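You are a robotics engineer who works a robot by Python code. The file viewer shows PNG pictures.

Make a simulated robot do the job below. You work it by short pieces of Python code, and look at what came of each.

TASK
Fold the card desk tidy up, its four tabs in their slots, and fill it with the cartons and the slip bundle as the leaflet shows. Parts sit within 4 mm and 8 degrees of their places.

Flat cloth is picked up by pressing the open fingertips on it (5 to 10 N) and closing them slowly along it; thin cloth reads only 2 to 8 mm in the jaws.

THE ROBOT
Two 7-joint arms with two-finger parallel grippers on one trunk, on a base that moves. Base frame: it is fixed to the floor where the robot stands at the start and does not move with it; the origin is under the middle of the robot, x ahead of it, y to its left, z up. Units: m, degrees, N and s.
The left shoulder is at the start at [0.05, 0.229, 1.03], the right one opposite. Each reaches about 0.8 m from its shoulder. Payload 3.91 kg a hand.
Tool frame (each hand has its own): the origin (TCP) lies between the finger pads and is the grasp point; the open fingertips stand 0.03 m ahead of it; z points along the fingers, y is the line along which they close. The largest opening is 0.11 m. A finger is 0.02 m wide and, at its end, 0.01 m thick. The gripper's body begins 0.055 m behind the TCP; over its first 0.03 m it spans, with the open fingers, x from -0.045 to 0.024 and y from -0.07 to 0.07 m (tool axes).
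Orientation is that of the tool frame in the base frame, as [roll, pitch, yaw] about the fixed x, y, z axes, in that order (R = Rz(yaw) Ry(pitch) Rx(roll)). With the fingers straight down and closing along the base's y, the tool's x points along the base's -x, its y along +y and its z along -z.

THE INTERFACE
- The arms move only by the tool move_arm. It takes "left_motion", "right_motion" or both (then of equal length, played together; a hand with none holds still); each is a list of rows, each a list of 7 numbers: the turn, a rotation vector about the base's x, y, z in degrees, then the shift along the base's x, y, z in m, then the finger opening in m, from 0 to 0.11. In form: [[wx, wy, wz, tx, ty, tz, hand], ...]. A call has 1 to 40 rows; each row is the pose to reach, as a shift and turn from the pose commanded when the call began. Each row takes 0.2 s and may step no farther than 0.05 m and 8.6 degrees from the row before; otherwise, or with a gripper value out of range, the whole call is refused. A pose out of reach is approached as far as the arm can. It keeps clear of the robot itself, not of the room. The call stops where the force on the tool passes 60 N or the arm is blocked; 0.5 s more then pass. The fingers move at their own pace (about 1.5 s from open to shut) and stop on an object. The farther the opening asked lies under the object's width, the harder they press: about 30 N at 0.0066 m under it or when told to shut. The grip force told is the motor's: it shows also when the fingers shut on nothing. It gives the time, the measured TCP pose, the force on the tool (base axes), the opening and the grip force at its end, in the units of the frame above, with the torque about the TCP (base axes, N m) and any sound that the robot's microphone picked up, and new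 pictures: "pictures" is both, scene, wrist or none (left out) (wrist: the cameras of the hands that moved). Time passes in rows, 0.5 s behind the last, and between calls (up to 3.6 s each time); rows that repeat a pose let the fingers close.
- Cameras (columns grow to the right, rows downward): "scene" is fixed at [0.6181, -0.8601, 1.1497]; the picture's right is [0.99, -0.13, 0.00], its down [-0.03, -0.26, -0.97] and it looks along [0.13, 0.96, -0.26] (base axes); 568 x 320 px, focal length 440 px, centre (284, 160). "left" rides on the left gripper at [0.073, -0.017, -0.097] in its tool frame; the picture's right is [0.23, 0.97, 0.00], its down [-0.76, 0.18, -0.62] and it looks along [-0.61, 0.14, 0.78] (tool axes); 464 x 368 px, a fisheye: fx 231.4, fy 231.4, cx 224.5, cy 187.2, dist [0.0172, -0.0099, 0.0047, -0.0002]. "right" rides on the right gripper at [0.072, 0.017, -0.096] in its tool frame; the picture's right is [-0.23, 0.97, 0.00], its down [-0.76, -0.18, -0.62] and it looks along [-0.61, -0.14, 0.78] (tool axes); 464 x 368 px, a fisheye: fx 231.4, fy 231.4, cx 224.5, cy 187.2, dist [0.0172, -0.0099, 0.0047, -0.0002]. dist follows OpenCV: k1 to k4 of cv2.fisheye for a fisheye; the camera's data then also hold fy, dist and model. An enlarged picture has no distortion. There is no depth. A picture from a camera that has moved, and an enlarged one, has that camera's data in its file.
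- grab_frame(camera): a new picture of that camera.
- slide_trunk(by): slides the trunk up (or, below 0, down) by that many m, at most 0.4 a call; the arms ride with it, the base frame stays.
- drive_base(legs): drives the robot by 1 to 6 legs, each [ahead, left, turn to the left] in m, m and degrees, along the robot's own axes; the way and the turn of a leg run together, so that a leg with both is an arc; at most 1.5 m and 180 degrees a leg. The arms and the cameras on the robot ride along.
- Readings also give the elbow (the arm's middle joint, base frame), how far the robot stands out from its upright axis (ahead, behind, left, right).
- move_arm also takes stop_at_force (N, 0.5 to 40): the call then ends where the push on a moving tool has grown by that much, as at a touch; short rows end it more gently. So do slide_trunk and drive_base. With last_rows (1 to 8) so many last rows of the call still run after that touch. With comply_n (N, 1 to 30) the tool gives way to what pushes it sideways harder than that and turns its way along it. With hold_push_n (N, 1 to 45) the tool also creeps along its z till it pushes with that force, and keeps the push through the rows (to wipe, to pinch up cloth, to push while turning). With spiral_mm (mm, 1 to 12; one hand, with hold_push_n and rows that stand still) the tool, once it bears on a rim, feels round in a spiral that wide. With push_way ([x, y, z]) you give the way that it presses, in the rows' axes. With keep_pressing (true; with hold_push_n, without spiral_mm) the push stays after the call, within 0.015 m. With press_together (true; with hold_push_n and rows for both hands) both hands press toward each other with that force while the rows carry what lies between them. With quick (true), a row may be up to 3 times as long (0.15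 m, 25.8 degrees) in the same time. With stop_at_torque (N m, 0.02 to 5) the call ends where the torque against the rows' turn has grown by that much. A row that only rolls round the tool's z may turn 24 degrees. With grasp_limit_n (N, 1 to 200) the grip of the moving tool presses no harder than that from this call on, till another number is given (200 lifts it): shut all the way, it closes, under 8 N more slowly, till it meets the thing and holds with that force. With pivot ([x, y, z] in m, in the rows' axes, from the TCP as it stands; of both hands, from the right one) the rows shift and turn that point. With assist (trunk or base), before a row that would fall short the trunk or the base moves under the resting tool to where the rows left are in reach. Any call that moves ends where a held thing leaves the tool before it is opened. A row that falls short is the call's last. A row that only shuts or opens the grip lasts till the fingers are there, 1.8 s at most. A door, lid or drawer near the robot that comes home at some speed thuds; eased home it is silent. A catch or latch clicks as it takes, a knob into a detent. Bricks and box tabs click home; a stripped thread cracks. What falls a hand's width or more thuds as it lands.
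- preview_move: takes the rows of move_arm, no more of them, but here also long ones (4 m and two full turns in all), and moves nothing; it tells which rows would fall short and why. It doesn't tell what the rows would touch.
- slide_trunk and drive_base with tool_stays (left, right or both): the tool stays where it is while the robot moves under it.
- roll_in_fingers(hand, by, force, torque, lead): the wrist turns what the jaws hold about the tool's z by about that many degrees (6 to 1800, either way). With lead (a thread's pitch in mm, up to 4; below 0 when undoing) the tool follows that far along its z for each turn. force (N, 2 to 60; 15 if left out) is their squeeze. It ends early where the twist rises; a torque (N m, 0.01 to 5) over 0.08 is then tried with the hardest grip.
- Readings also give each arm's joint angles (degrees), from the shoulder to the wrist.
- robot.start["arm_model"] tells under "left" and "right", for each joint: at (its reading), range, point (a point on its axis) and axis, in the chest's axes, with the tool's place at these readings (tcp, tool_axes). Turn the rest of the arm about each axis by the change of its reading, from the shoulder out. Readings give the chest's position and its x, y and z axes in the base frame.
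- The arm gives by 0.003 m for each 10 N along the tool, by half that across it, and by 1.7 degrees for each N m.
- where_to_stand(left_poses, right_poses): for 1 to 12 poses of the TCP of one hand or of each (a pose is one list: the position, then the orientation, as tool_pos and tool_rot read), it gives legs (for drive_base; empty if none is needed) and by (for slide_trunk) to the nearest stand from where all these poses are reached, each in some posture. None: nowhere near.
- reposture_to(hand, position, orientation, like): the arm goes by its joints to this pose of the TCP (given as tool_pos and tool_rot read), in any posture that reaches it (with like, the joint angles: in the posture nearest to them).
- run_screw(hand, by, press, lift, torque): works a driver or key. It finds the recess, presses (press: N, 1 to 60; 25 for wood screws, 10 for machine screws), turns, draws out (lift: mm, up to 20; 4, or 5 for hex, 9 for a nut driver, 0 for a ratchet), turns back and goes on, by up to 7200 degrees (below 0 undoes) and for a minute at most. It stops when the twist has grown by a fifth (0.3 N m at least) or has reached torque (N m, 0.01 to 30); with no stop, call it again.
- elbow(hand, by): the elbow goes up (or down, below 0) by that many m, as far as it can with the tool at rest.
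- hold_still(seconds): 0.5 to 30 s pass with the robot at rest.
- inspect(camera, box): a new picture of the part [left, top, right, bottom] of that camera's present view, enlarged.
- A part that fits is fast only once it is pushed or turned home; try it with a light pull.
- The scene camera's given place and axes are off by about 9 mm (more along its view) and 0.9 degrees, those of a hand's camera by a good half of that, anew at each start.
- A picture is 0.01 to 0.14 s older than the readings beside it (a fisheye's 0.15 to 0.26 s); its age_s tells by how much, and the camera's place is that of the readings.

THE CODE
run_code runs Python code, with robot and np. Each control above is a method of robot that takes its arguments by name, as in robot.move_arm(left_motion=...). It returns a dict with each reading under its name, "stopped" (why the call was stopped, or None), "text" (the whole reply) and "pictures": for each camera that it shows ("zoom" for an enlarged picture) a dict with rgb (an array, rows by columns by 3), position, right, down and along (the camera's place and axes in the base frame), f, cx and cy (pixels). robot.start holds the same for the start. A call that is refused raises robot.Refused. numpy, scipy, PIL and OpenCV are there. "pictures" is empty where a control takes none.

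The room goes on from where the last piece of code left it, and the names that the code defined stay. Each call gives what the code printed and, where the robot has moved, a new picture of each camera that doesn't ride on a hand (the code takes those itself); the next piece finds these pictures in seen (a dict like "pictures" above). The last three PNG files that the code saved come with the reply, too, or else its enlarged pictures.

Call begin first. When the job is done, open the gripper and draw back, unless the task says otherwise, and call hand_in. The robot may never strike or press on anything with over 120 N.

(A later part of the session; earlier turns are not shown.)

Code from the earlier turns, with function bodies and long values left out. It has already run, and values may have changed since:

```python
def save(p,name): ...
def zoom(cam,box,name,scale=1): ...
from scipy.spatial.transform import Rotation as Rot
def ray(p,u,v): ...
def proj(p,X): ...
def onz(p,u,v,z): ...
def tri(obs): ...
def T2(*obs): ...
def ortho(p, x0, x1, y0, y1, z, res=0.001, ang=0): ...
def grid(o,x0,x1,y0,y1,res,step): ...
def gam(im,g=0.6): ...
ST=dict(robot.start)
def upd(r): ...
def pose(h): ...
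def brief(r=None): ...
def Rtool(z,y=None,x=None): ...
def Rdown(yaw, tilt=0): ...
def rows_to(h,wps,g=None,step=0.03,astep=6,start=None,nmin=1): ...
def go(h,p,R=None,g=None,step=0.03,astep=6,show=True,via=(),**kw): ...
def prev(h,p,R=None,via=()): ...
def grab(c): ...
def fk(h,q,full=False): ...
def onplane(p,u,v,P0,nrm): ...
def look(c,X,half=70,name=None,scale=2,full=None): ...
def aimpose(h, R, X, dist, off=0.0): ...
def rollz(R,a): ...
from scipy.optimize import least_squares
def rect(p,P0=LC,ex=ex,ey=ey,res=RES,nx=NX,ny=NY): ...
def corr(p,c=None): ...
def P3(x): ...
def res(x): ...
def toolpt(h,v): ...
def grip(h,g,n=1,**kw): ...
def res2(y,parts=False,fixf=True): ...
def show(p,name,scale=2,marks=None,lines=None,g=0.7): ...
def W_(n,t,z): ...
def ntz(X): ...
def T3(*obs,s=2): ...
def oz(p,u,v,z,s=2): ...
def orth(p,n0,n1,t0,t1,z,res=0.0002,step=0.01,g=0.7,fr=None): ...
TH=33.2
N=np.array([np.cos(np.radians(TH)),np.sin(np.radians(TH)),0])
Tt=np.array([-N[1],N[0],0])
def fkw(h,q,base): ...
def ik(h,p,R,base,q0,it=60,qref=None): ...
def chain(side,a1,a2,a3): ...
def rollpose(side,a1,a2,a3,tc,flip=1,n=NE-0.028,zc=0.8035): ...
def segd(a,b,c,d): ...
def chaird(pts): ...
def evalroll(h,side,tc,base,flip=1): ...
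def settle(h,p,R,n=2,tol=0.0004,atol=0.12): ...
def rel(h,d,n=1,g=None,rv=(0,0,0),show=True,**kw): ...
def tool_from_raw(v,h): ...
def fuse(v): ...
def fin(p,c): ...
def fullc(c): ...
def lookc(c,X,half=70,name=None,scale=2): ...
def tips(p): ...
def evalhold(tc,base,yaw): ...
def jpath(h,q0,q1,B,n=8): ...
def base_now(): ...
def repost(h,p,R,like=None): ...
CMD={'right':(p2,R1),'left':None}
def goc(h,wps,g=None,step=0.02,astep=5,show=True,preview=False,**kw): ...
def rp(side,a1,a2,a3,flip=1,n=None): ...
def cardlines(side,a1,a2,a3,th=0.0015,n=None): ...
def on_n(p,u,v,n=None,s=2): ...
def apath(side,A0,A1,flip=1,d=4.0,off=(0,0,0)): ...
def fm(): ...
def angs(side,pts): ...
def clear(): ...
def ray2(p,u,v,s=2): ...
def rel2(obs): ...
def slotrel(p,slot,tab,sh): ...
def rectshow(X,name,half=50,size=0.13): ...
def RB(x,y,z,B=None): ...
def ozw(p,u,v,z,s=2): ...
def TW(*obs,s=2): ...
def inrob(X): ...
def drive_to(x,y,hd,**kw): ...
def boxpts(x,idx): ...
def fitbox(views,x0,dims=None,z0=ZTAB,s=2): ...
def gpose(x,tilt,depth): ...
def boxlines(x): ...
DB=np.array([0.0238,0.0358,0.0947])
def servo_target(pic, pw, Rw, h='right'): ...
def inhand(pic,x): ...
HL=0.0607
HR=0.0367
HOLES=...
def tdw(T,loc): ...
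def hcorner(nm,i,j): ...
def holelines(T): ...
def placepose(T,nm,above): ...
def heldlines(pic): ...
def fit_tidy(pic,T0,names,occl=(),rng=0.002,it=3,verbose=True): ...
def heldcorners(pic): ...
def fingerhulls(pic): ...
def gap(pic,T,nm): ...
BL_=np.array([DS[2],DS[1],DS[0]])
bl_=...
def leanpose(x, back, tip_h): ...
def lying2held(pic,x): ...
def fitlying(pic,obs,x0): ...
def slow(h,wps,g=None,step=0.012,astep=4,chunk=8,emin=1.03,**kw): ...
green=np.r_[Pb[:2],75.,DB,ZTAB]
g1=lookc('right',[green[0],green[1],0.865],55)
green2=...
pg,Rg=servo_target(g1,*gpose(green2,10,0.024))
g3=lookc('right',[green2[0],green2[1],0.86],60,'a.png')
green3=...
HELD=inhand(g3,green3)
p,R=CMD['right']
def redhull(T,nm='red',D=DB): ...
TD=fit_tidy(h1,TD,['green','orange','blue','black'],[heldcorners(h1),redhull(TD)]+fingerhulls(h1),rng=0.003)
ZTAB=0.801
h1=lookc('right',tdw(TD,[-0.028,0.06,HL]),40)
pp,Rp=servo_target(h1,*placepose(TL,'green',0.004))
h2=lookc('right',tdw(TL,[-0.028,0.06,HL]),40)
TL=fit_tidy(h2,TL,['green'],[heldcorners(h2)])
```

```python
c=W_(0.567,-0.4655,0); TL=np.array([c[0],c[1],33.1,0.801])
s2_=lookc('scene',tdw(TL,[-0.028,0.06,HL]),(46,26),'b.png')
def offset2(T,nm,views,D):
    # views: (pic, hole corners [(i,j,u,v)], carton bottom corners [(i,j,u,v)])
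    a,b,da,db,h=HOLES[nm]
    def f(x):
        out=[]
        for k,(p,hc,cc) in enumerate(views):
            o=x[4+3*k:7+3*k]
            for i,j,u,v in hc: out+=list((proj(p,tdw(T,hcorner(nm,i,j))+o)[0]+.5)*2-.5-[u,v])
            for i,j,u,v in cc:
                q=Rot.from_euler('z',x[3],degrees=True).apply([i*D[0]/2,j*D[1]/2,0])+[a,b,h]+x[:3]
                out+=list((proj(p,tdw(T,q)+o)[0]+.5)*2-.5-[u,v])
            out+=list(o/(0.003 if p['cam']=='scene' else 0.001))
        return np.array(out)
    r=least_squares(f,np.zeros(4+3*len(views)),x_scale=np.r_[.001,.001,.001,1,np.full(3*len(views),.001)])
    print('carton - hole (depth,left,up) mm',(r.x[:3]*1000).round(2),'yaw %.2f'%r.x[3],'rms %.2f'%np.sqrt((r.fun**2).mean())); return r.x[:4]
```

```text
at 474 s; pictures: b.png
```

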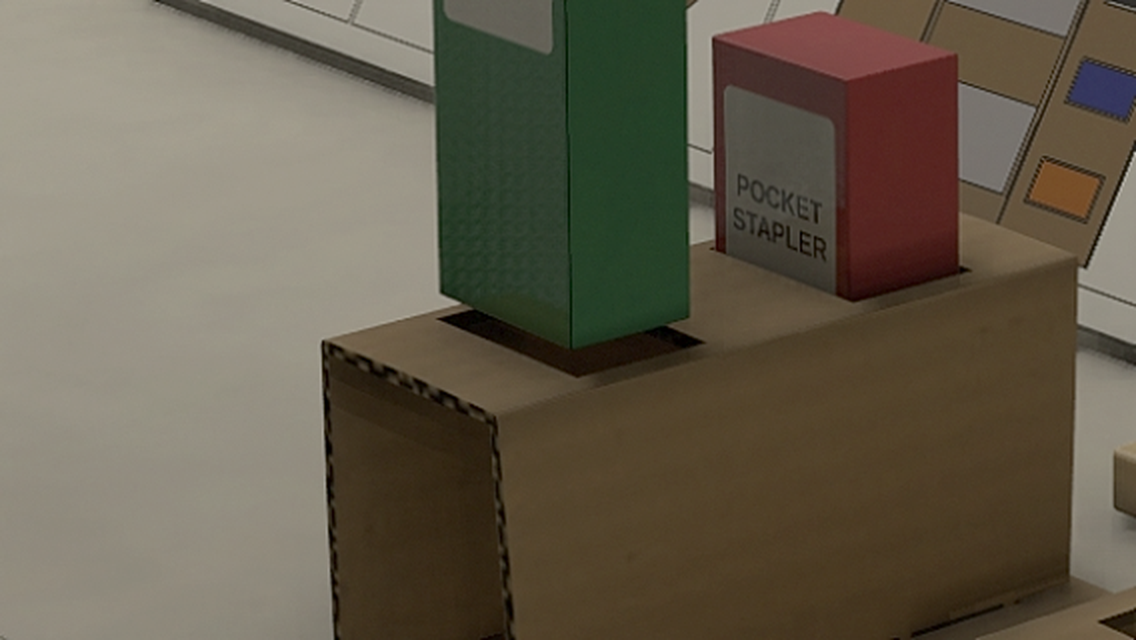

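```python
d=offset2(TL,'green',[(h2,[(-1,-1,234,427),(-1,1,662,319),(1,1,709,587)],[(-1,-1,251,447),(-1,1,655,345)]),
 (s2_,[(-1,1,435,319),(-1,-1,577,377),(1,-1,705,343)],[(-1,1,440,293),(-1,-1,571,348),(1,-1,690,318)])],DB)
```

```text
carton - hole (depth,left,up) mm [-0.93  0.33  4.33] yaw 0.03 rms 0.99
at 474 s; pictures: none, as the robot has not moved
```

```python
p,R=CMD['right']; cor=-d[0]*N-d[1]*Tt
r=goc('right',[(p+cor+[0,0,-0.001],R),(p+cor+[0,0,-0.012],R)],step=0.001,stop_at_force=2.5); fm()
h2=lookc('right',tdw(TL,[-0.028,0.06,HL]),40,'a.png')
s2_=lookc('scene',tdw(TL,[-0.028,0.06,HL]),(46,26),'b.png')
```

```text
t 477.2 stopped None
  left [0.2134 0.5001 1.1012] [-179.7   24.5 -111.9] F [ 1.3 -0.4  0.9] M [ 0.03  0.   -0.02] w 0.11 g 0.1 
     q [ 150.4   82.9 -108.5  127.   -83.1  111.2 -109.8] elb [-0.077   0.4698  1.123 ]
  right [ 0.6721 -0.046   0.9527] [ 179.8   10.2 -146.9] F [-0.6 -0.3 -0.2] M [-0.04  0.01 -0.01] w 0.0358 g 11.2 
     q [ 120.2   83.1 -108.   129.9   92.7  -90.6   51.4] elb [ 0.5969 -0.3592  1.1009]
   ["right joints allow a turn about the tool's z of: [120.0, -220.0]"]
  err ntz mm [ 0.7 -0.7 -1.5] deg [0.32 0.18 0.37]
   R F ntz [-0.22 -0.03 -0.82] M ntz [-0.078  0.027  0.   ] | L F [0.04 0.44 0.07] M [ 0.04  0.   -0.03] w 0.0358 []
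at 478 s; pictures: scene, a.png, b.png
```

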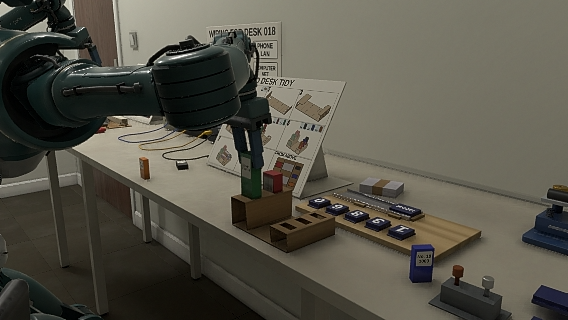

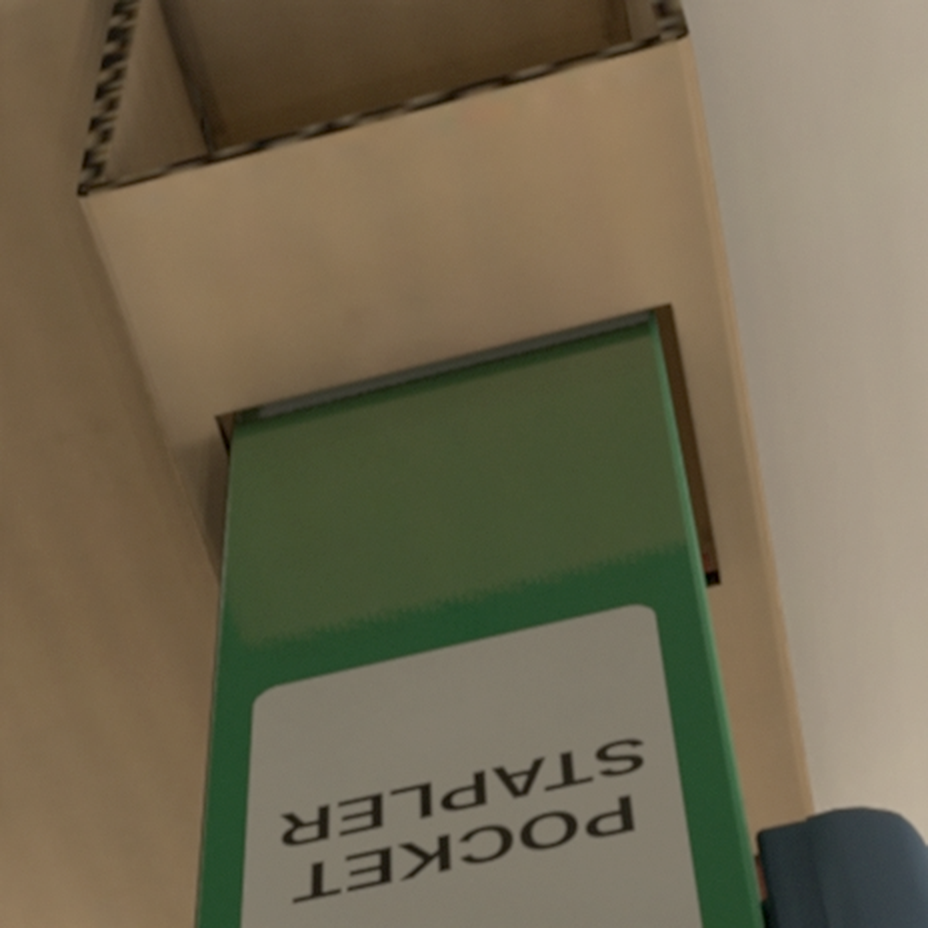

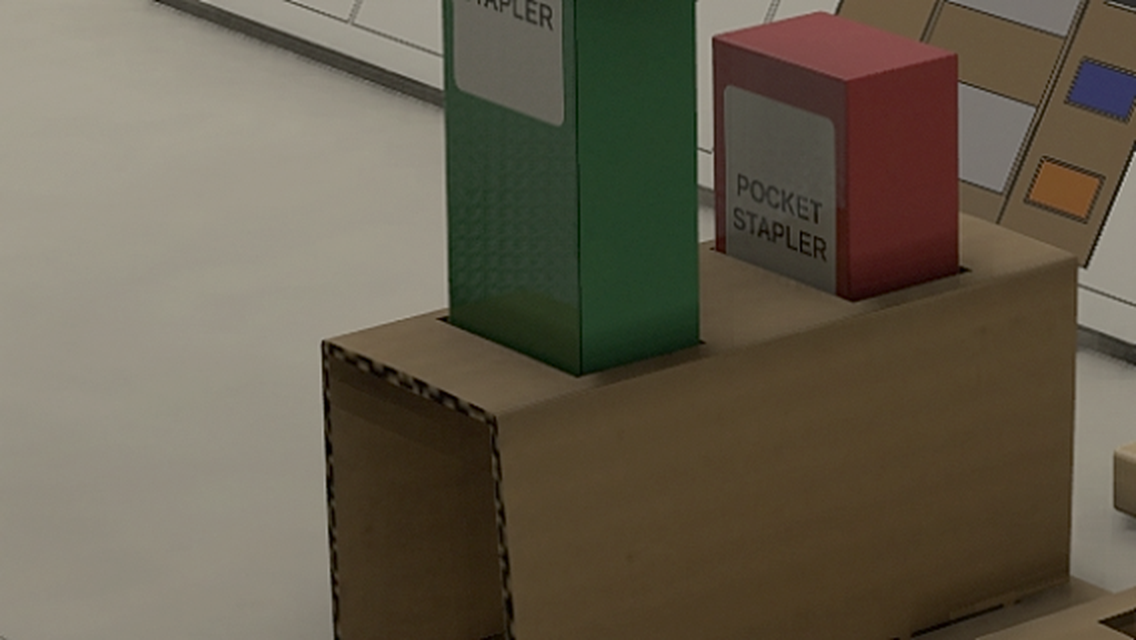

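```python
p,R=CMD['right']
r=goc('right',[(p+[0,0,-0.044]+0.0003*Tt-0.0002*N,R)],step=0.003,stop_at_force=4,show=False); fm()
r=rel('right',[0,0,-0.010],14,stop_at_force=2.5); fm(); CMD['right']=pose('right')
grip('right',0.052); p,R=CMD['right']
slow('right',[(p+[0,0,0.10],R)],step=0.01,chunk=10)
s2_=lookc('scene',tdw(TL,[-0.05,-0.045,0.01]),(46,26),'a.png')
s3_=lookc('scene',tdw(TL,[0,0.0,0.04]),(80,45),'b.png')
```

```text
R F ntz [-0.33 -0.16 -0.74] M ntz [-0.008 -0.031  0.01 ] | L F [-0.12 -0.13  0.11] M [-0.02  0.02 -0.05] w 0.0358 []
t 484.7 stopped stopped in row 11 (right hand): the force on the tool changed by as much as was asked; the commanded pose now lies on the row's line, as far along as the tool got
  left [0.2133 0.5001 1.1012] [-179.7   24.5 -111.9] F [-0.5  0.3  0.7] M [-0.01 -0.06  0.01] w 0.11 g 0.1 
     q [ 150.4   82.9 -108.5  127.   -83.1  111.2 -109.8] elb [-0.077   0.4698  1.123 ]
  right [ 0.6715 -0.0463  0.903 ] [ 179.8   10.2 -146.9] F [ 0.5 -0.1  0.3] M [0. 0. 0.] w 0.0358 g 11.1 
     q [ 113.2   84.1 -111.5  131.5   84.9  -83.4   52.3] elb [ 0.5964 -0.362   1.0908]
   ["right joints allow a turn about the tool's z of: [120.0, -220.0]", "stopped in row 11 (right hand): the force on the tool changed by as much as was asked; the commanded pose now lies on the row's line, as far along as the tool got"]
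   R F ntz [0.22 0.15 0.  ] M ntz [ 0.011 -0.019  0.02 ] | L F [ 0.13 -0.05  0.1 ] M [-0.    0.01  0.01] w 0.0358 []
   ntz [ 0.536 -0.405  0.994] q [ 121.   81. -101.  128.   98.  -96.   51.] elb [ 0.31 -0.63  1.11] []
   ntz [ 0.536 -0.405  1.004] q [ 122.   81. -100.  127.   99.  -98.   51.] elb [ 0.31 -0.62  1.11] []
at 489 s; pictures: scene, a.png, b.png
```

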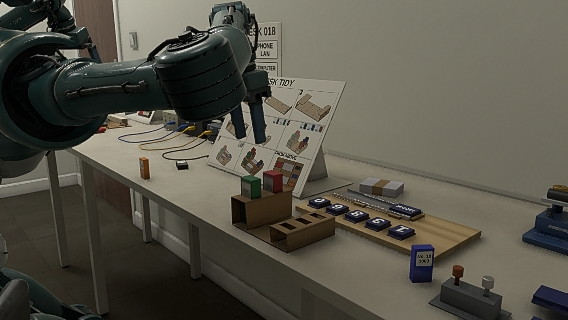

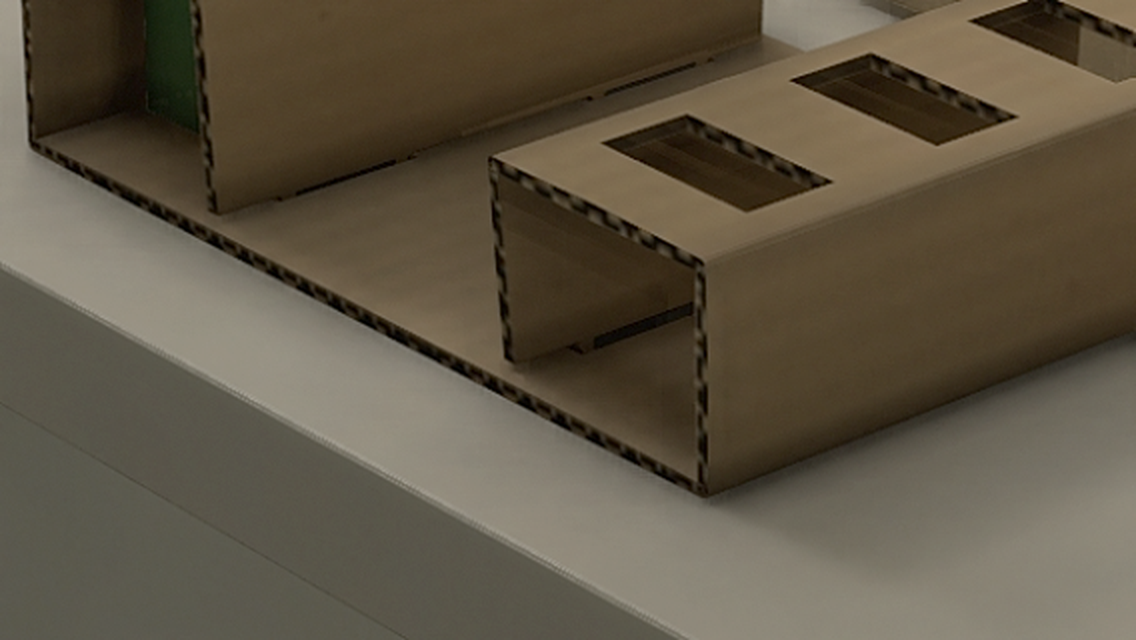

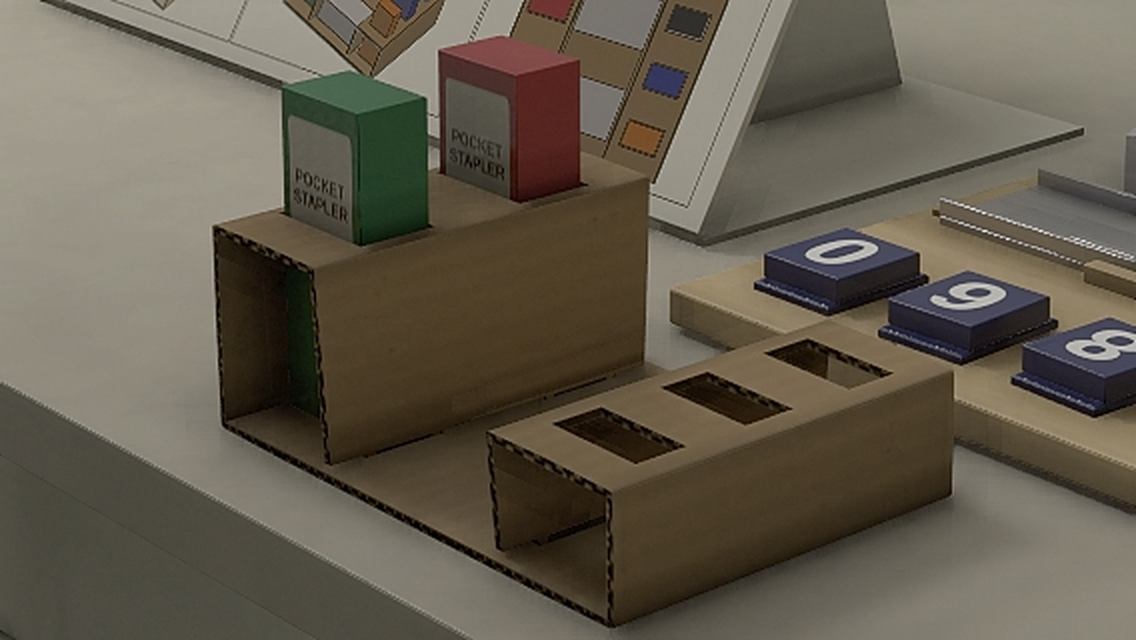

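```python
Rv=Rdown(TH,0); pc_=tdw(TL,[0.0,-0.0385,HR+0.0292])
slow('right',[(pc_+[0,0,0.13],Rv)],g=0.001,step=0.012,chunk=10)
slow('right',[(pc_+[0,0,0.006],Rv)],step=0.01,chunk=7)
r=rel('right',[0,0,-0.012],16,stop_at_force=2.0)
s2_=lookc('scene',tdw(TL,[-0.05,-0.045,0.01]),(46,26),'a.png')
r=rel('right',[0,0,0],8,hold_push_n=8)
s3_=lookc('scene',tdw(TL,[-0.05,-0.045,0.01]),(46,26),'b.png')
rel('right',[0,0,0.006],3,show=False); rel('right',[0,0,0.02],3); CMD['right']=pose('right')
s4_=lookc('scene',tdw(TL,[-0.05,-0.045,0.01]),(46,26),'c.png')
```

```text
ntz [ 0.566 -0.504  0.997] q [ 117.   82.  -99.  106.   98. -106.   30.] elb [ 0.31 -0.63  1.1 ] []
   ntz [ 0.566 -0.503  0.93 ] q [ 110.   85. -103.  109.   94.  -96.   29.] elb [ 0.3  -0.63  1.09] []
   ntz [ 0.566 -0.503  0.872] q [ 103.   86. -106.  110.   90.  -87.   29.] elb [ 0.29 -0.63  1.08] []
t 498.6 stopped stopped in row 11 (right hand): the force on the tool changed by as much as was asked; the commanded pose now lies on the row's line, as far along as the tool got
  left [0.2133 0.5001 1.1012] [-179.7   24.5 -111.9] F [ 0.7 -0.7  0.4] M [ 0.01 -0.05  0.  ] w 0.11 g 0.2 
     q [ 150.4   82.9 -108.5  127.   -83.1  111.2 -109.8] elb [-0.077   0.4698  1.123 ]
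  right [ 0.7508 -0.1124  0.8673] [-179.9    0.  -147. ] F [-0.2 -1.   0.1] M [-0.03 -0.01 -0.01] w 0.0001 g 0.1 
     q [ 101.8   85.5 -106.2  109.8   89.4  -85.6   29.2] elb [ 0.5906 -0.3658  1.0828]
   ["right joints allow a turn about the tool's z of: [140.0, -200.0]", "stopped in row 11 (right hand): the force on the tool changed by as much as was asked; the commanded pose now lies on the row's line, as far along as the tool got"]
t 500.4 stopped None
  left [0.2121 0.5022 1.0999] [-179.7   24.6 -112.1] F [0.7 0.2 0.4] M [0.01 0.02 0.02] w 0.11 g 0.0 
     q [ 150.4   82.9 -108.5  127.   -83.1  111.1 -109.8] elb [-0.077   0.4698  1.123 ]
  right [ 0.7489 -0.1111  0.8664] [-179.8    0.1 -147. ] F [-1.4 -0.3  8. ] M [-0.04  0.02  0.02] w 0.0001 g 0.0 
     q [ 101.5   85.4 -106.2  109.8   89.2  -85.3   29.3] elb [ 0.5906 -0.3658  1.0828]
   ["right joints allow a turn about the tool's z of: [140.0, -200.0]"]
t 502.3 stopped None
  left [0.2131 0.5012 1.0998] [-179.7   24.6 -111.9] F [-0.5 -0.5  0.4] M [ 0.   -0.01  0.02] w 0.11 g 0.1 
     q [ 150.4   82.9 -108.5  127.   -83.1  111.2 -109.8] elb [-0.077   0.4698  1.123 ]
  right [ 0.7488 -0.1101  0.8903] [-179.9    0.1 -147. ] F [-0.6 -0.7  0.4] M [-0.02  0.03 -0.01] w 0.0001 g 0.1 
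     q [ 103.2   85.7 -103.6  110.1   90.8  -89.3   29.3] elb [ 0.5913 -0.3667  1.0833]
   ["right joints allow a turn about the tool's z of: [140.0, -200.0]"]
at 502 s; pictures: scene, a.png, b.png, c.png
```

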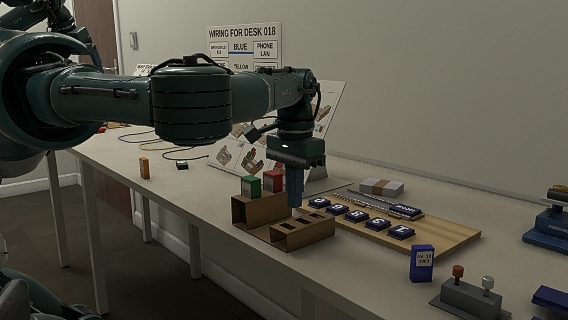

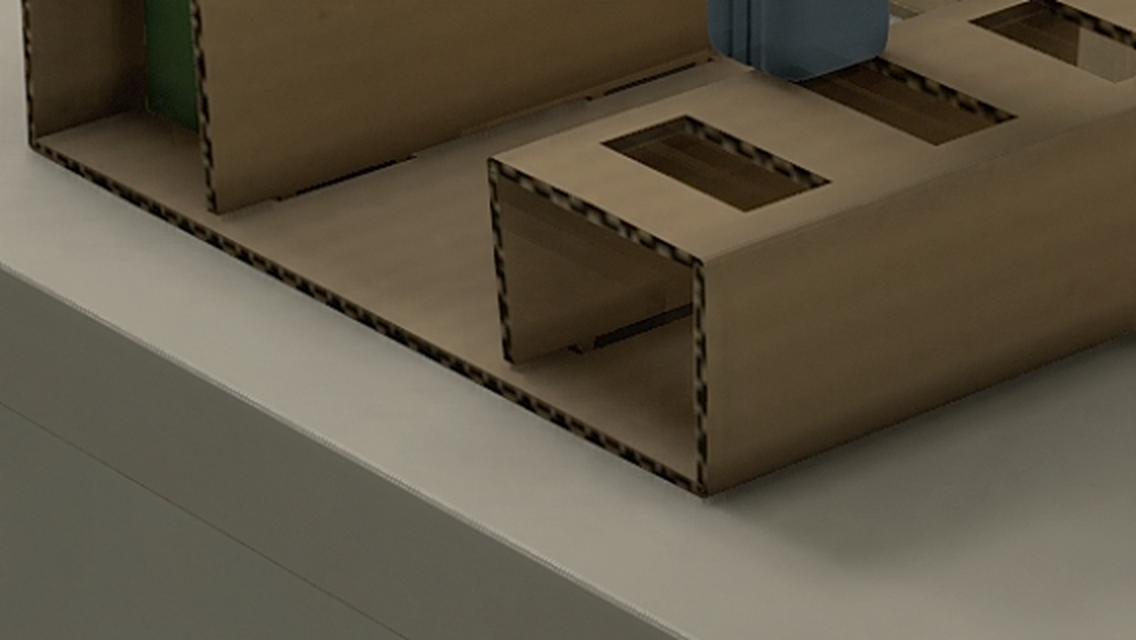

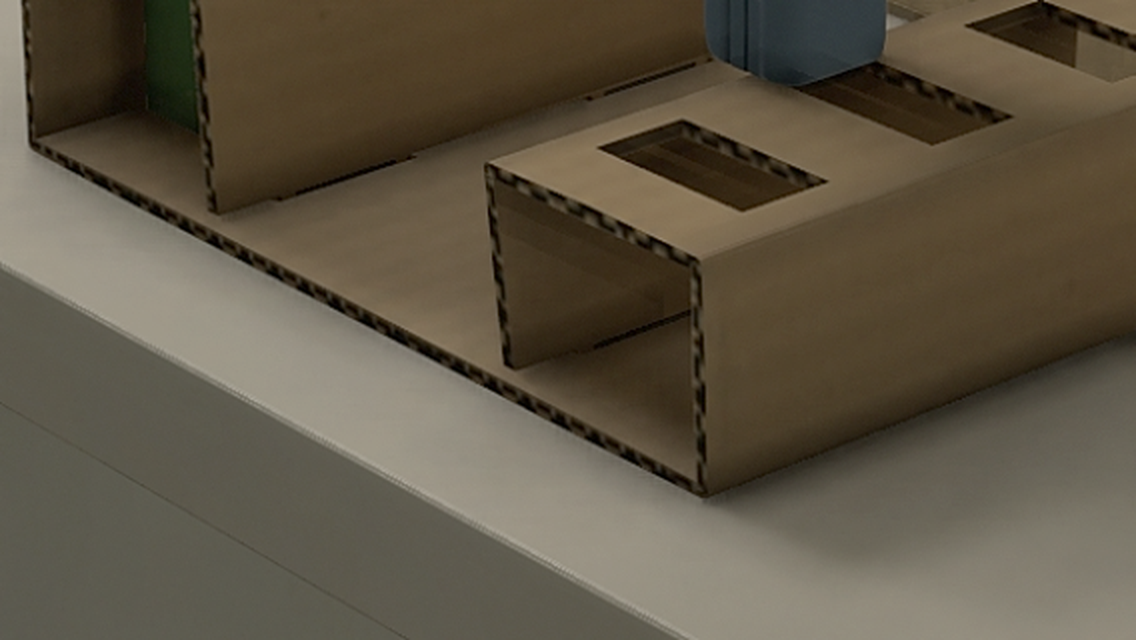

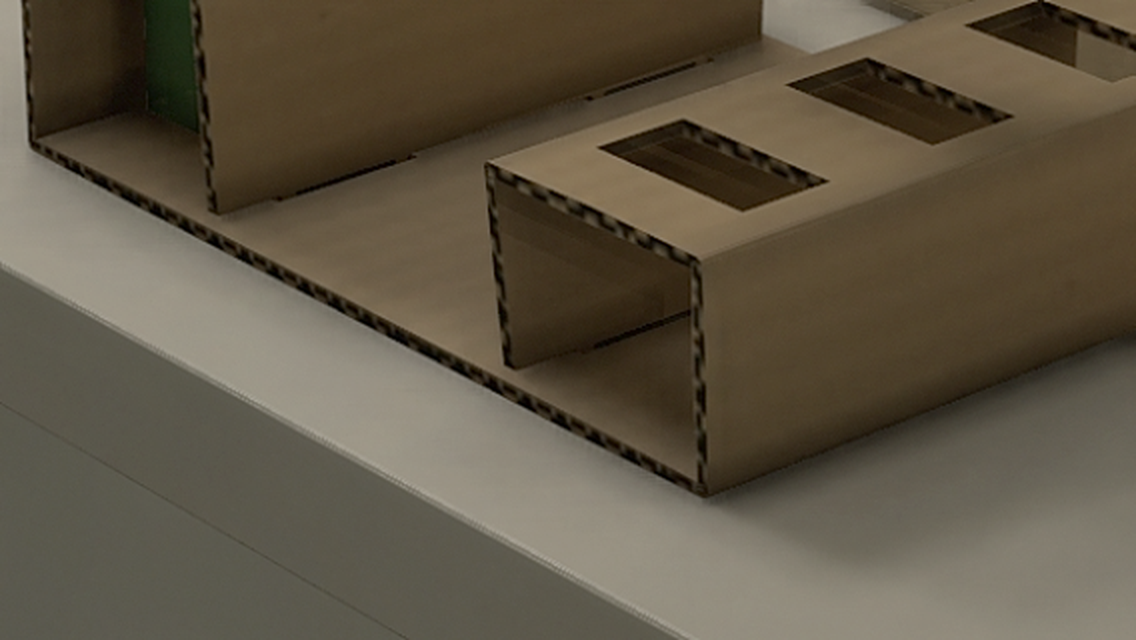

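```python
print(pose('right'), CMD['right'])
p=robot.grab_frame(camera='scene')
from PIL import Image
Image.fromarray(p['pictures']['scene']['rgb']).resize((1136,640),Image.LANCZOS).save('s.png')
```

```text
(array([ 0.7488, -0.1101,  0.8903]), Rotation.from_matrix(array([[-0.8387, -0.5446,  0.0024],
                            [-0.5446,  0.8387, -0.0005],
                            [-0.0017, -0.0017, -1.    ]]))) (array([ 0.7488, -0.1101,  0.8903]), Rotation.from_matrix(array([[-0.8387, -0.5446,  0.0024],
                            [-0.5446,  0.8387, -0.0005],
                            [-0.0017, -0.0017, -1.    ]])))
at 502 s; pictures: s.png
```

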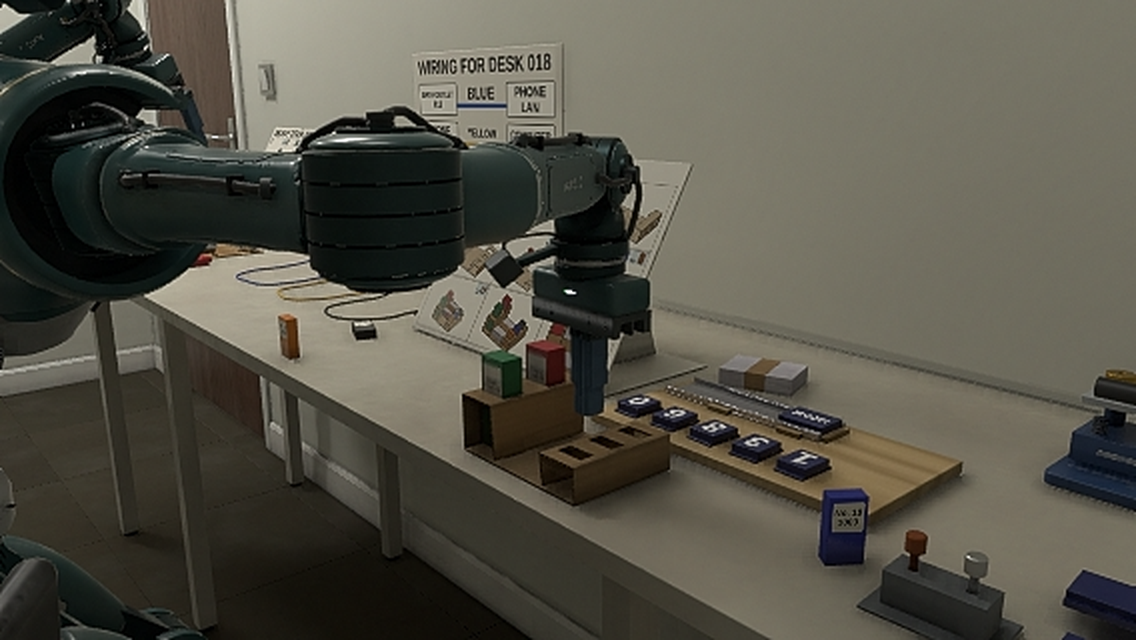

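```python
print(robot.start.keys() if False else '')
CMD['right']=pose('right')
slow('right',[(W_(0.566,-0.503,1.02),Rdown(33.2,0))],g=0.001)
slow('right',[(W_(0.58,-0.2,1.02),Rdown(65,0)),(W_(0.60,0.06,1.02),Rdown(bl_[2],0))],g=0.055,step=0.015)
print(ST['right_elbow'])
```

```text
ntz [ 0.566 -0.504  0.984] q [ 110.   83.  -94.  107.   97. -105.   30.] elb [ 0.31 -0.63  1.1 ] []
   ntz [ 0.565 -0.504  1.017] q [ 112.   81.  -90.  105.   99. -110.   30.] elb [ 0.31 -0.63  1.1 ] []
   ntz [ 0.572 -0.387  1.018] q [ 112.   68.  -91.  112.  105. -105.   38.] elb [ 0.37 -0.6   1.13] []
   ntz [ 0.577 -0.273  1.02 ] q [112.  50. -92. 111. 109. -99.  42.] elb [ 0.44 -0.54  1.16] []
   ntz [ 0.584 -0.158  1.018] q [110.  30. -91. 101. 109. -96.  39.] elb [ 0.5  -0.44  1.17] []
   ntz [ 0.592 -0.043  1.019] q [108.   9. -89.  83. 107. -96.  25.] elb [ 0.52 -0.33  1.17] []
   ntz [0.6   0.058 1.019] q [107. -12. -88.  57. 105. -98.   5.] elb [ 0.5  -0.22  1.16] []
[0.5448, 0.088, 1.1649]
at 516 s; pictures: scene
```

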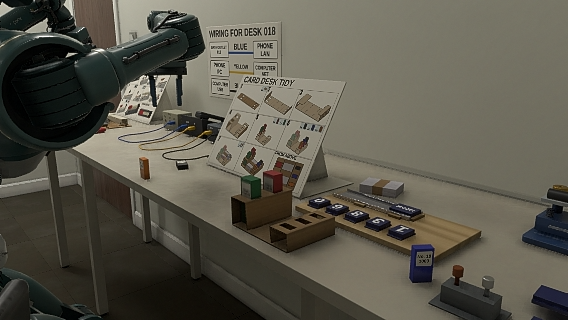

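```python
pb=np.array([bl_[0],bl_[1],0])
slow('right',[(pb+[0,0,0.90],Rdown(bl_[2],0))],g=0.055)
k1=lookc('right',np.array([bl_[0],bl_[1],0.81]),60)
show(k1,'k1.png',marks=tips(k1),lines=boxlines(bl_))
show(k1,'k1raw.png')
z=robot.inspect(camera='scene',box=[205,125,335,205])['pictures']['zoom']; Image.fromarray(gam(z['rgb'],0.8)).resize((z['rgb'].shape[1]*2,z['rgb'].shape[0]*2),Image.LANCZOS).save('leaf.png')
```

```text
ntz [0.633 0.076 0.931] q [ 98. -17. -94.  46. 100. -90.  -2.] elb [ 0.5  -0.19  1.11] []
   ntz [0.646 0.082 0.9  ] q [ 94. -20. -96.  39.  98. -88.  -6.] elb [ 0.5  -0.18  1.09] []
at 519 s; pictures: scene, k1.png, k1raw.png, leaf.png
```

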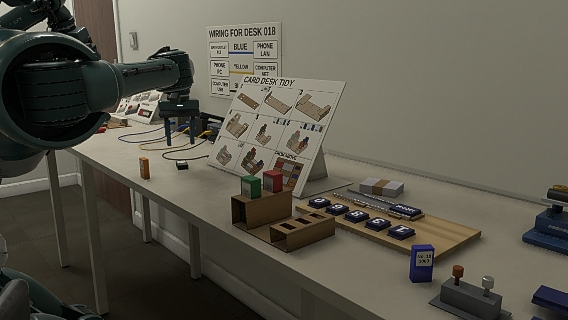

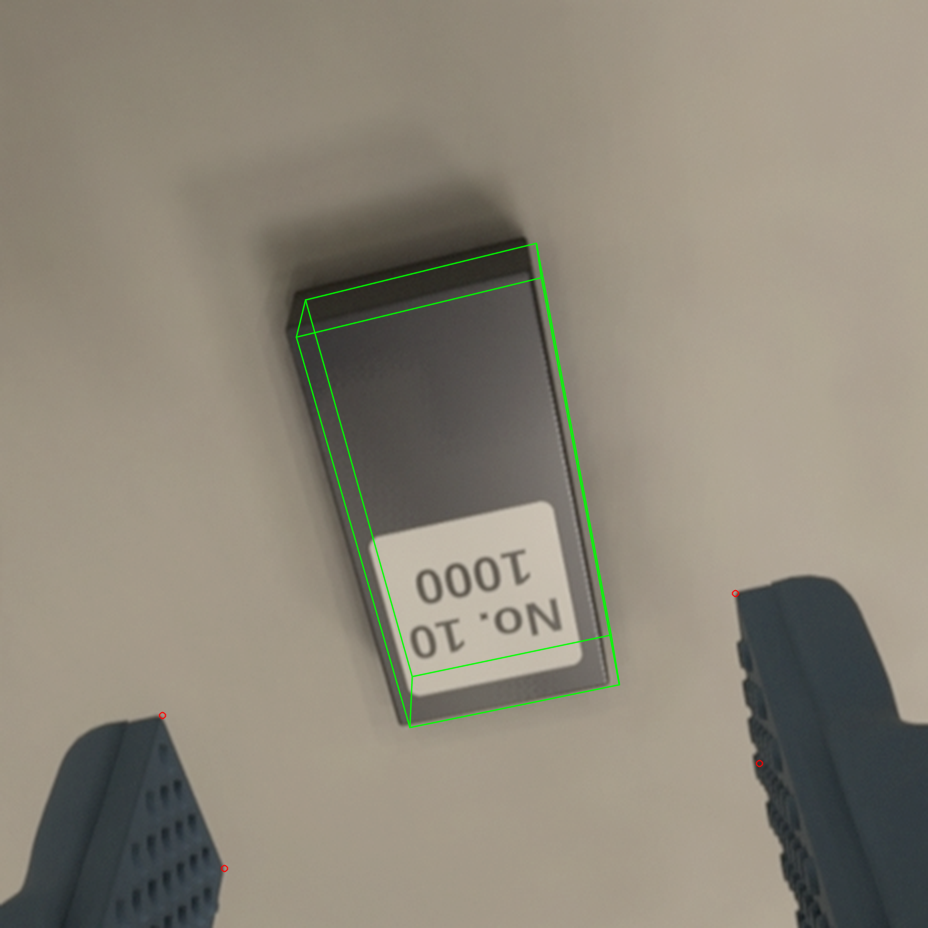

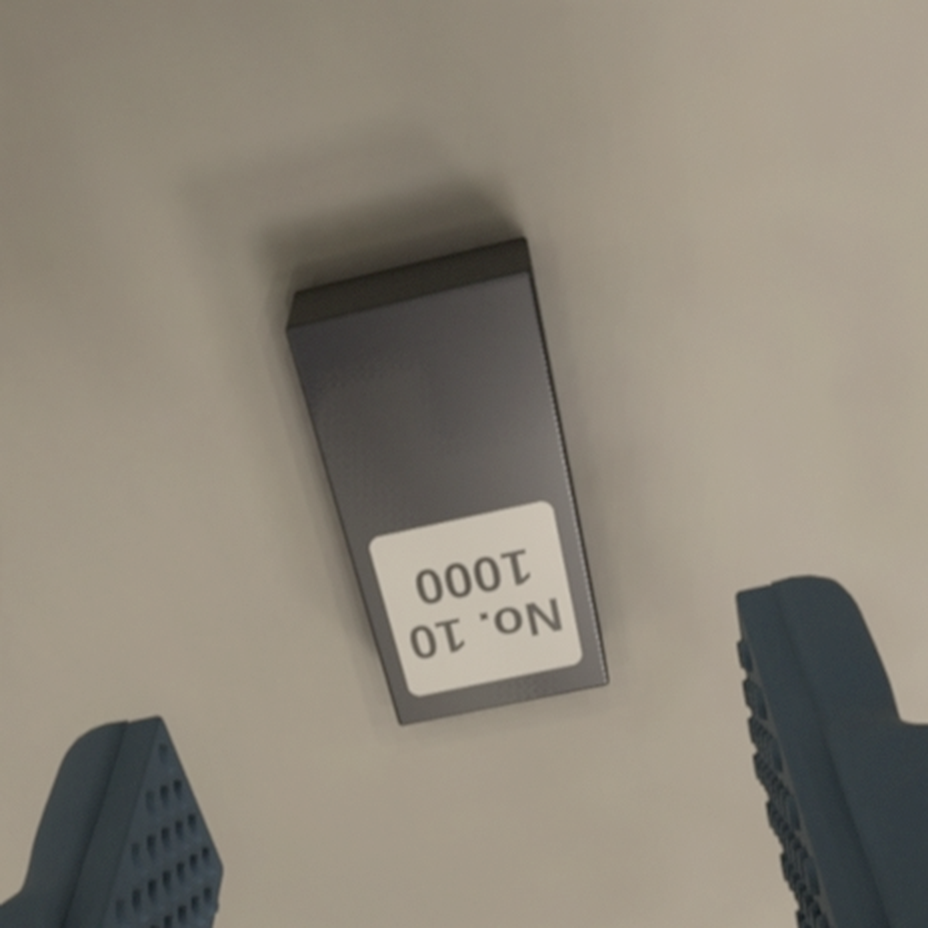

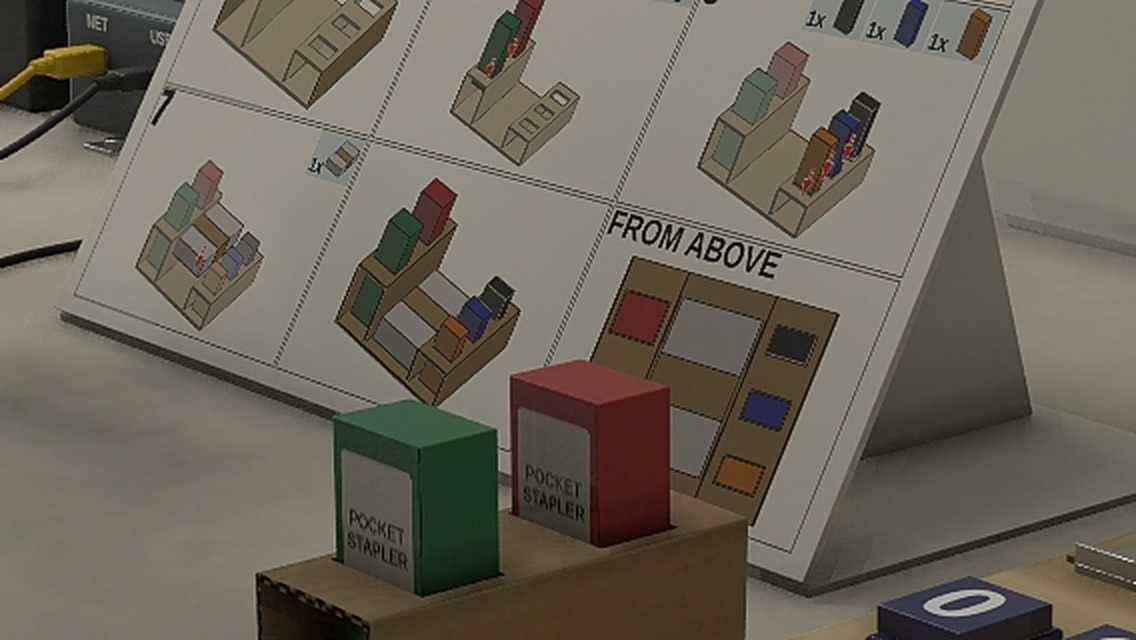

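```python
bl2=fitbox([(k1,[(-1,-1,1,287,329),(-1,1,1,528,272),(1,-1,1,399,724),(1,1,1,609,684),(-1,-1,0,295,292),(-1,1,0,526,237)])],bl_[:6],dims=BL_,z0=0.7998)
Rg=Rdown(bl2[2],0); pg=np.array([bl2[0],bl2[1],bl2[6]+0.004+0.0292])
pc_,Rc=servo_target(k1,pg,Rg)
print(ntz(pc_),ntz(pg))
goc('right',[(pc_+[0,0,0.018],Rc)],g=0.05,step=0.008)
k2=lookc('right',np.array([bl2[0],bl2[1],0.81]),75)
show(k2,'k2.png',marks=tips(k2),lines=boxlines(bl2))
```

```text
ntz [0.6464 0.0825 0.7998] yaw 102.61 dims [55.1396 29.4949 14.7931] offs [ 0. -0. -0.] rms 0.80
[0.6464 0.084  0.8341] [0.6464 0.0825 0.833 ]
t 520.4 stopped None
  left [0.2131 0.5012 1.0997] [-179.7   24.6 -111.9] F [ 0.  -1.1 -1.3] M [ 0.01  0.   -0.03] w 0.11 g 0.1 
     q [ 150.4   83.  -108.6  127.1  -83.1  111.1 -109.7] elb [-0.0738  0.4688  1.1246]
  right [0.4963 0.4239 0.8501] [-179.8    0.2  -77.4] F [-0.2 -0.1  0. ] M [ 0.01 -0.01 -0.01] w 0.0503 g 0.0 
     q [ 88.5 -20.6 -97.6  38.9  94.5 -84.2  -5.2] elb [0.5153 0.1264 1.0657]
   ["right joints allow a turn about the tool's z of: [180.0, -160.0]"]
  err ntz mm [ 1.  -1.1 -2. ] deg [-0.07 -0.15  0.17]
at 520 s; pictures: scene, k2.png
```

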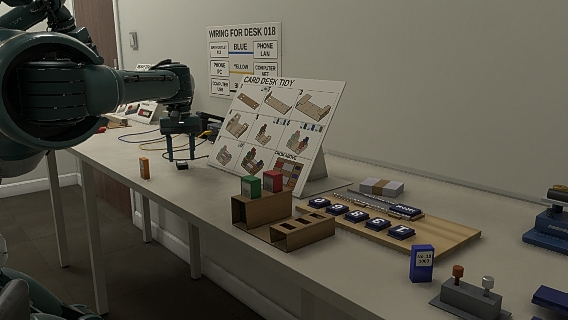

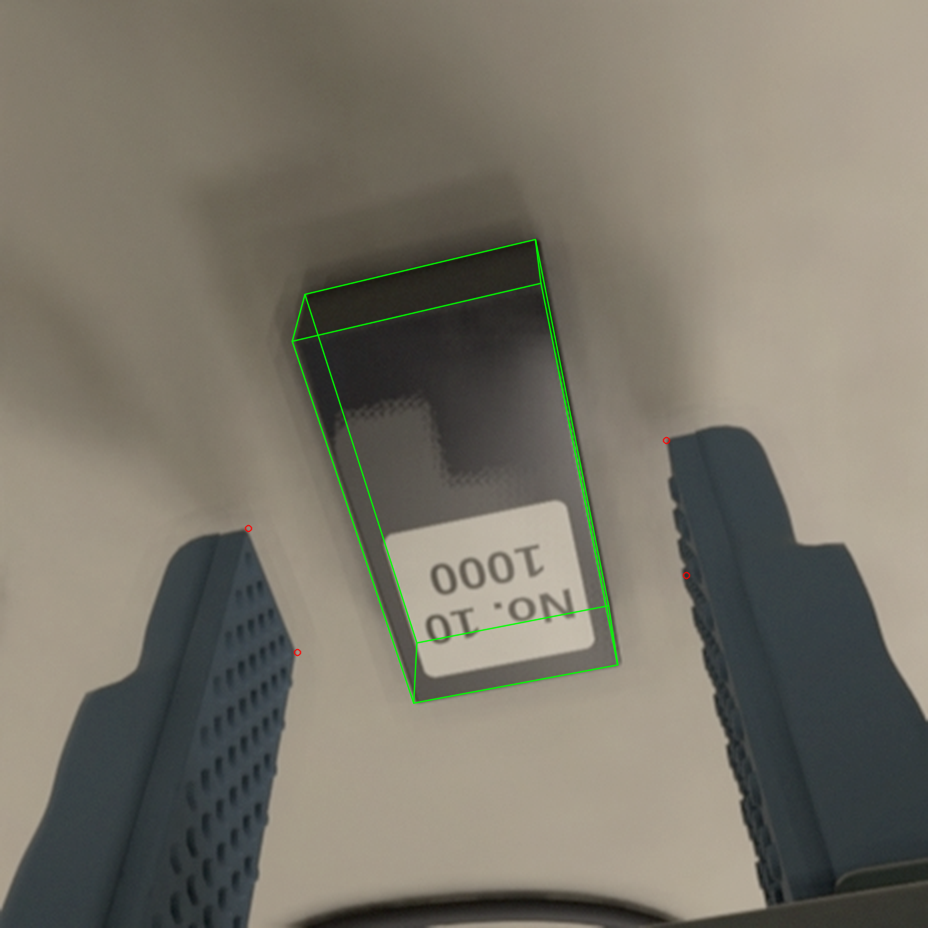

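```python
pc_,Rc=servo_target(k2,pg,Rg)
print(ntz(pc_))
goc('right',[(pc_,Rc)],g=0.05,step=0.004,stop_at_force=4)
r=grip('right',0.0,grasp_limit_n=14); brief(r)
k3=lookc('right',np.array([bl2[0],bl2[1],0.81]),80)
show(k3,'k3.png',marks=tips(k3),lines=boxlines(bl2))
print(ntz(k3['tool'][0]))
```

```text
[0.6459 0.0829 0.835 ]
t 521.8 stopped None
  left [0.2131 0.5013 1.0997] [-179.7   24.6 -111.9] F [ 0.6 -0.8 -0.3] M [-0.01  0.01  0.  ] w 0.11 g 0.1 
     q [ 149.9   83.7 -109.   127.9  -83.8  110.6 -109.6] elb [-0.0757  0.4719  1.1264]
  right [0.4965 0.4228 0.8347] [-180.    -0.2  -77.5] F [ 0.1 -0.4 -0.1] M [ 0.   -0.01  0.  ] w 0.0503 g 0.0 
     q [ 86.1 -21.5 -99.3  36.7  94.2 -82.7  -6.3] elb [0.5088 0.1245 1.062 ]
   ["right joints allow a turn about the tool's z of: [180.0, -160.0]"]
  err ntz mm [ 1.1 -1.  -0.3] deg [-0.21 -0.07  0.04]
t 523.5 stopped None
  left [0.2131 0.5012 1.0997] [-179.7   24.6 -111.9] F [-0.6 -0.3 -0.1] M [0.01 0.02 0.01] w 0.11 g 0.1 
     q [ 149.9   83.7 -109.   127.9  -83.8  110.6 -109.6] elb [-0.0757  0.4719  1.1264]
  right [0.4962 0.4228 0.8347] [-180.    -0.2  -77.5] F [-0.7  0.7 -0.4] M [ 0.    0.02 -0.02] w 0.0292 g 14.4 
     q [ 86.1 -21.5 -99.3  36.7  94.1 -82.7  -6.3] elb [0.5088 0.1245 1.062 ]
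   ["right joints allow a turn about the tool's z of: [180.0, -160.0]"]
[0.6463 0.0825 0.8338]
at 524 s; pictures: scene, k3.png
```

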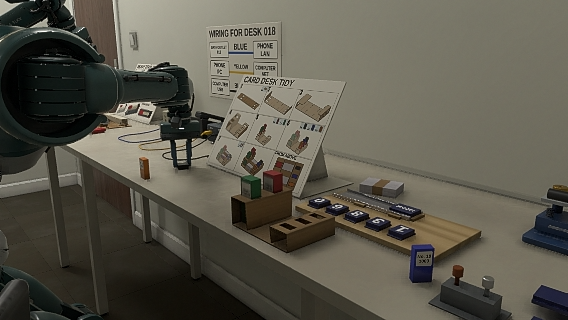

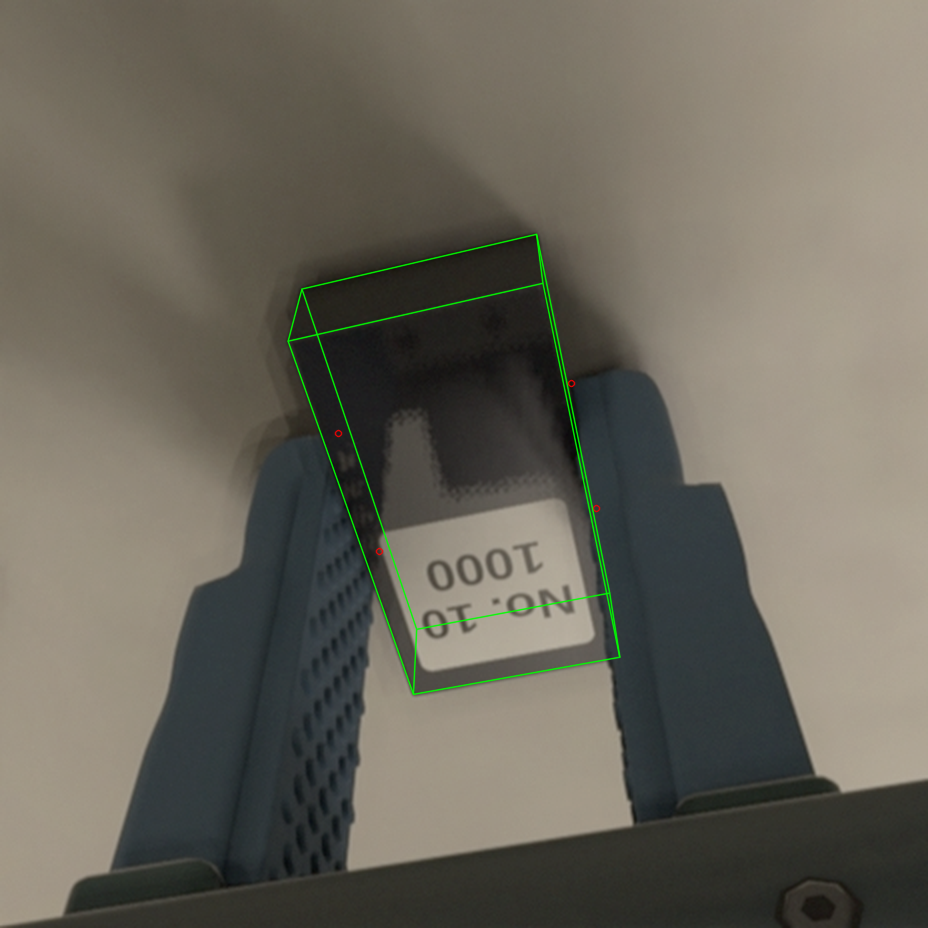

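```python
p0,R0_=CMD['right']
goc('right',[(p0+[0,0,0.03],R0_)],g=0.0,step=0.008,show=False)
slow('right',[(W_(0.63,0.07,0.95),Rdown(102.6,0))],g=0.0)
slow('right',[(W_(0.61,-0.03,0.95),Rdown(170,0))],g=0.0,astep=6)
slow('right',[(W_(0.612,-0.08,0.95),Rdown(255,0))],g=0.0,astep=6)
k4=lookc('right',W_(0.612,-0.08,0.85),150)
show(k4,'k4.png',scale=1)
```

```text
ntz [0.63  0.069 0.95 ] q [ 97. -15. -91.  50.  97. -92.   0.] elb [ 0.51 -0.21  1.13] []
   ntz [0.617 0.002 0.948] q [ 96.   1. -89.  73.  95. -92. -37.] elb [ 0.53 -0.29  1.13] []
   ntz [ 0.611 -0.032  0.95 ] q [ 96.   7. -89.  82.  96. -93. -57.] elb [ 0.53 -0.32  1.12] []
   ntz [ 0.613 -0.058  0.95 ] q [  96.   12.  -87.   86.   95.  -94. -103.] elb [ 0.53 -0.35  1.11] []
   ntz [ 0.613 -0.08   0.949] q [  96.   16.  -87.   89.   96.  -95. -143.] elb [ 0.53 -0.37  1.11] []
at 534 s; pictures: scene, k4.png
```

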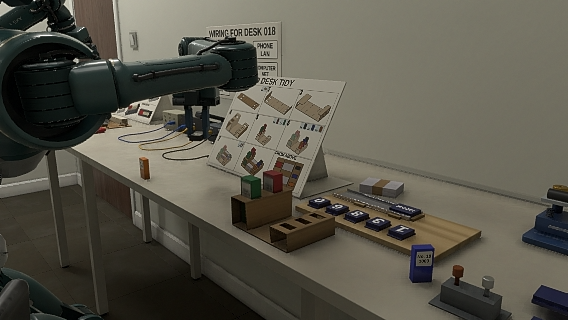

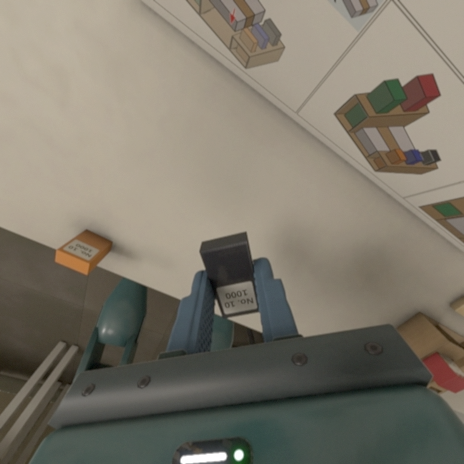

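```python
slow('right',[(W_(0.615,-0.08,0.85),Rdown(255,0))],g=0.0)
r=rel('right',[0,0,-0.022],n=11,stop_at_force=2.5); print(r['stopped']); CMD['right']=pose('right'); fm()
```

```text
ntz [ 0.614 -0.082  0.86 ] q [  87.   16.  -92.   90.   87.  -87. -143.] elb [ 0.53 -0.37  1.06] []
   ntz [ 0.615 -0.081  0.848] q [  86.   16.  -93.   89.   86.  -86. -144.] elb [ 0.53 -0.37  1.06] []
t 539.1 stopped stopped in row 9 (right hand): the force on the tool changed by as much as was asked; the commanded pose now lies on the row's line, as far along as the tool got
  left [0.2131 0.5011 1.0997] [-179.7   24.6 -111.9] F [0.1 1.  0.3] M [ 0.05  0.06 -0.02] w 0.11 g 0.1 
     q [ 150.    83.5 -108.9  127.7  -83.7  110.7 -109.6] elb [-0.0752  0.4709  1.1241]
  right [0.5596 0.2703 0.834 ] [-179.9   -0.2   74.8] F [-0.8 -0.5  0.5] M [-0.01 -0.03 -0.04] w 0.0292 g 14.7 
     q [  84.6   16.1  -93.6   88.6   84.9  -84.4 -143.9] elb [ 0.6489 -0.0203  1.0556]
   ["right joints allow a turn about the tool's z of: [330.0, -20.0]", "stopped in row 9 (right hand): the force on the tool changed by as much as was asked; the commanded pose now lies on the row's line, as far along as the tool got"]
stopped in row 9 (right hand): the force on the tool changed by as much as was asked; the commanded pose now lies on the row's line, as far along as the tool got
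   R F ntz [ 0.27  0.16 -0.01] M ntz [-0.005 -0.008 -0.02 ] | L F [-0.16 -0.23  0.49] M [ 0.02  0.01 -0.03] w 0.0292 []
at 540 s; pictures: scene
```

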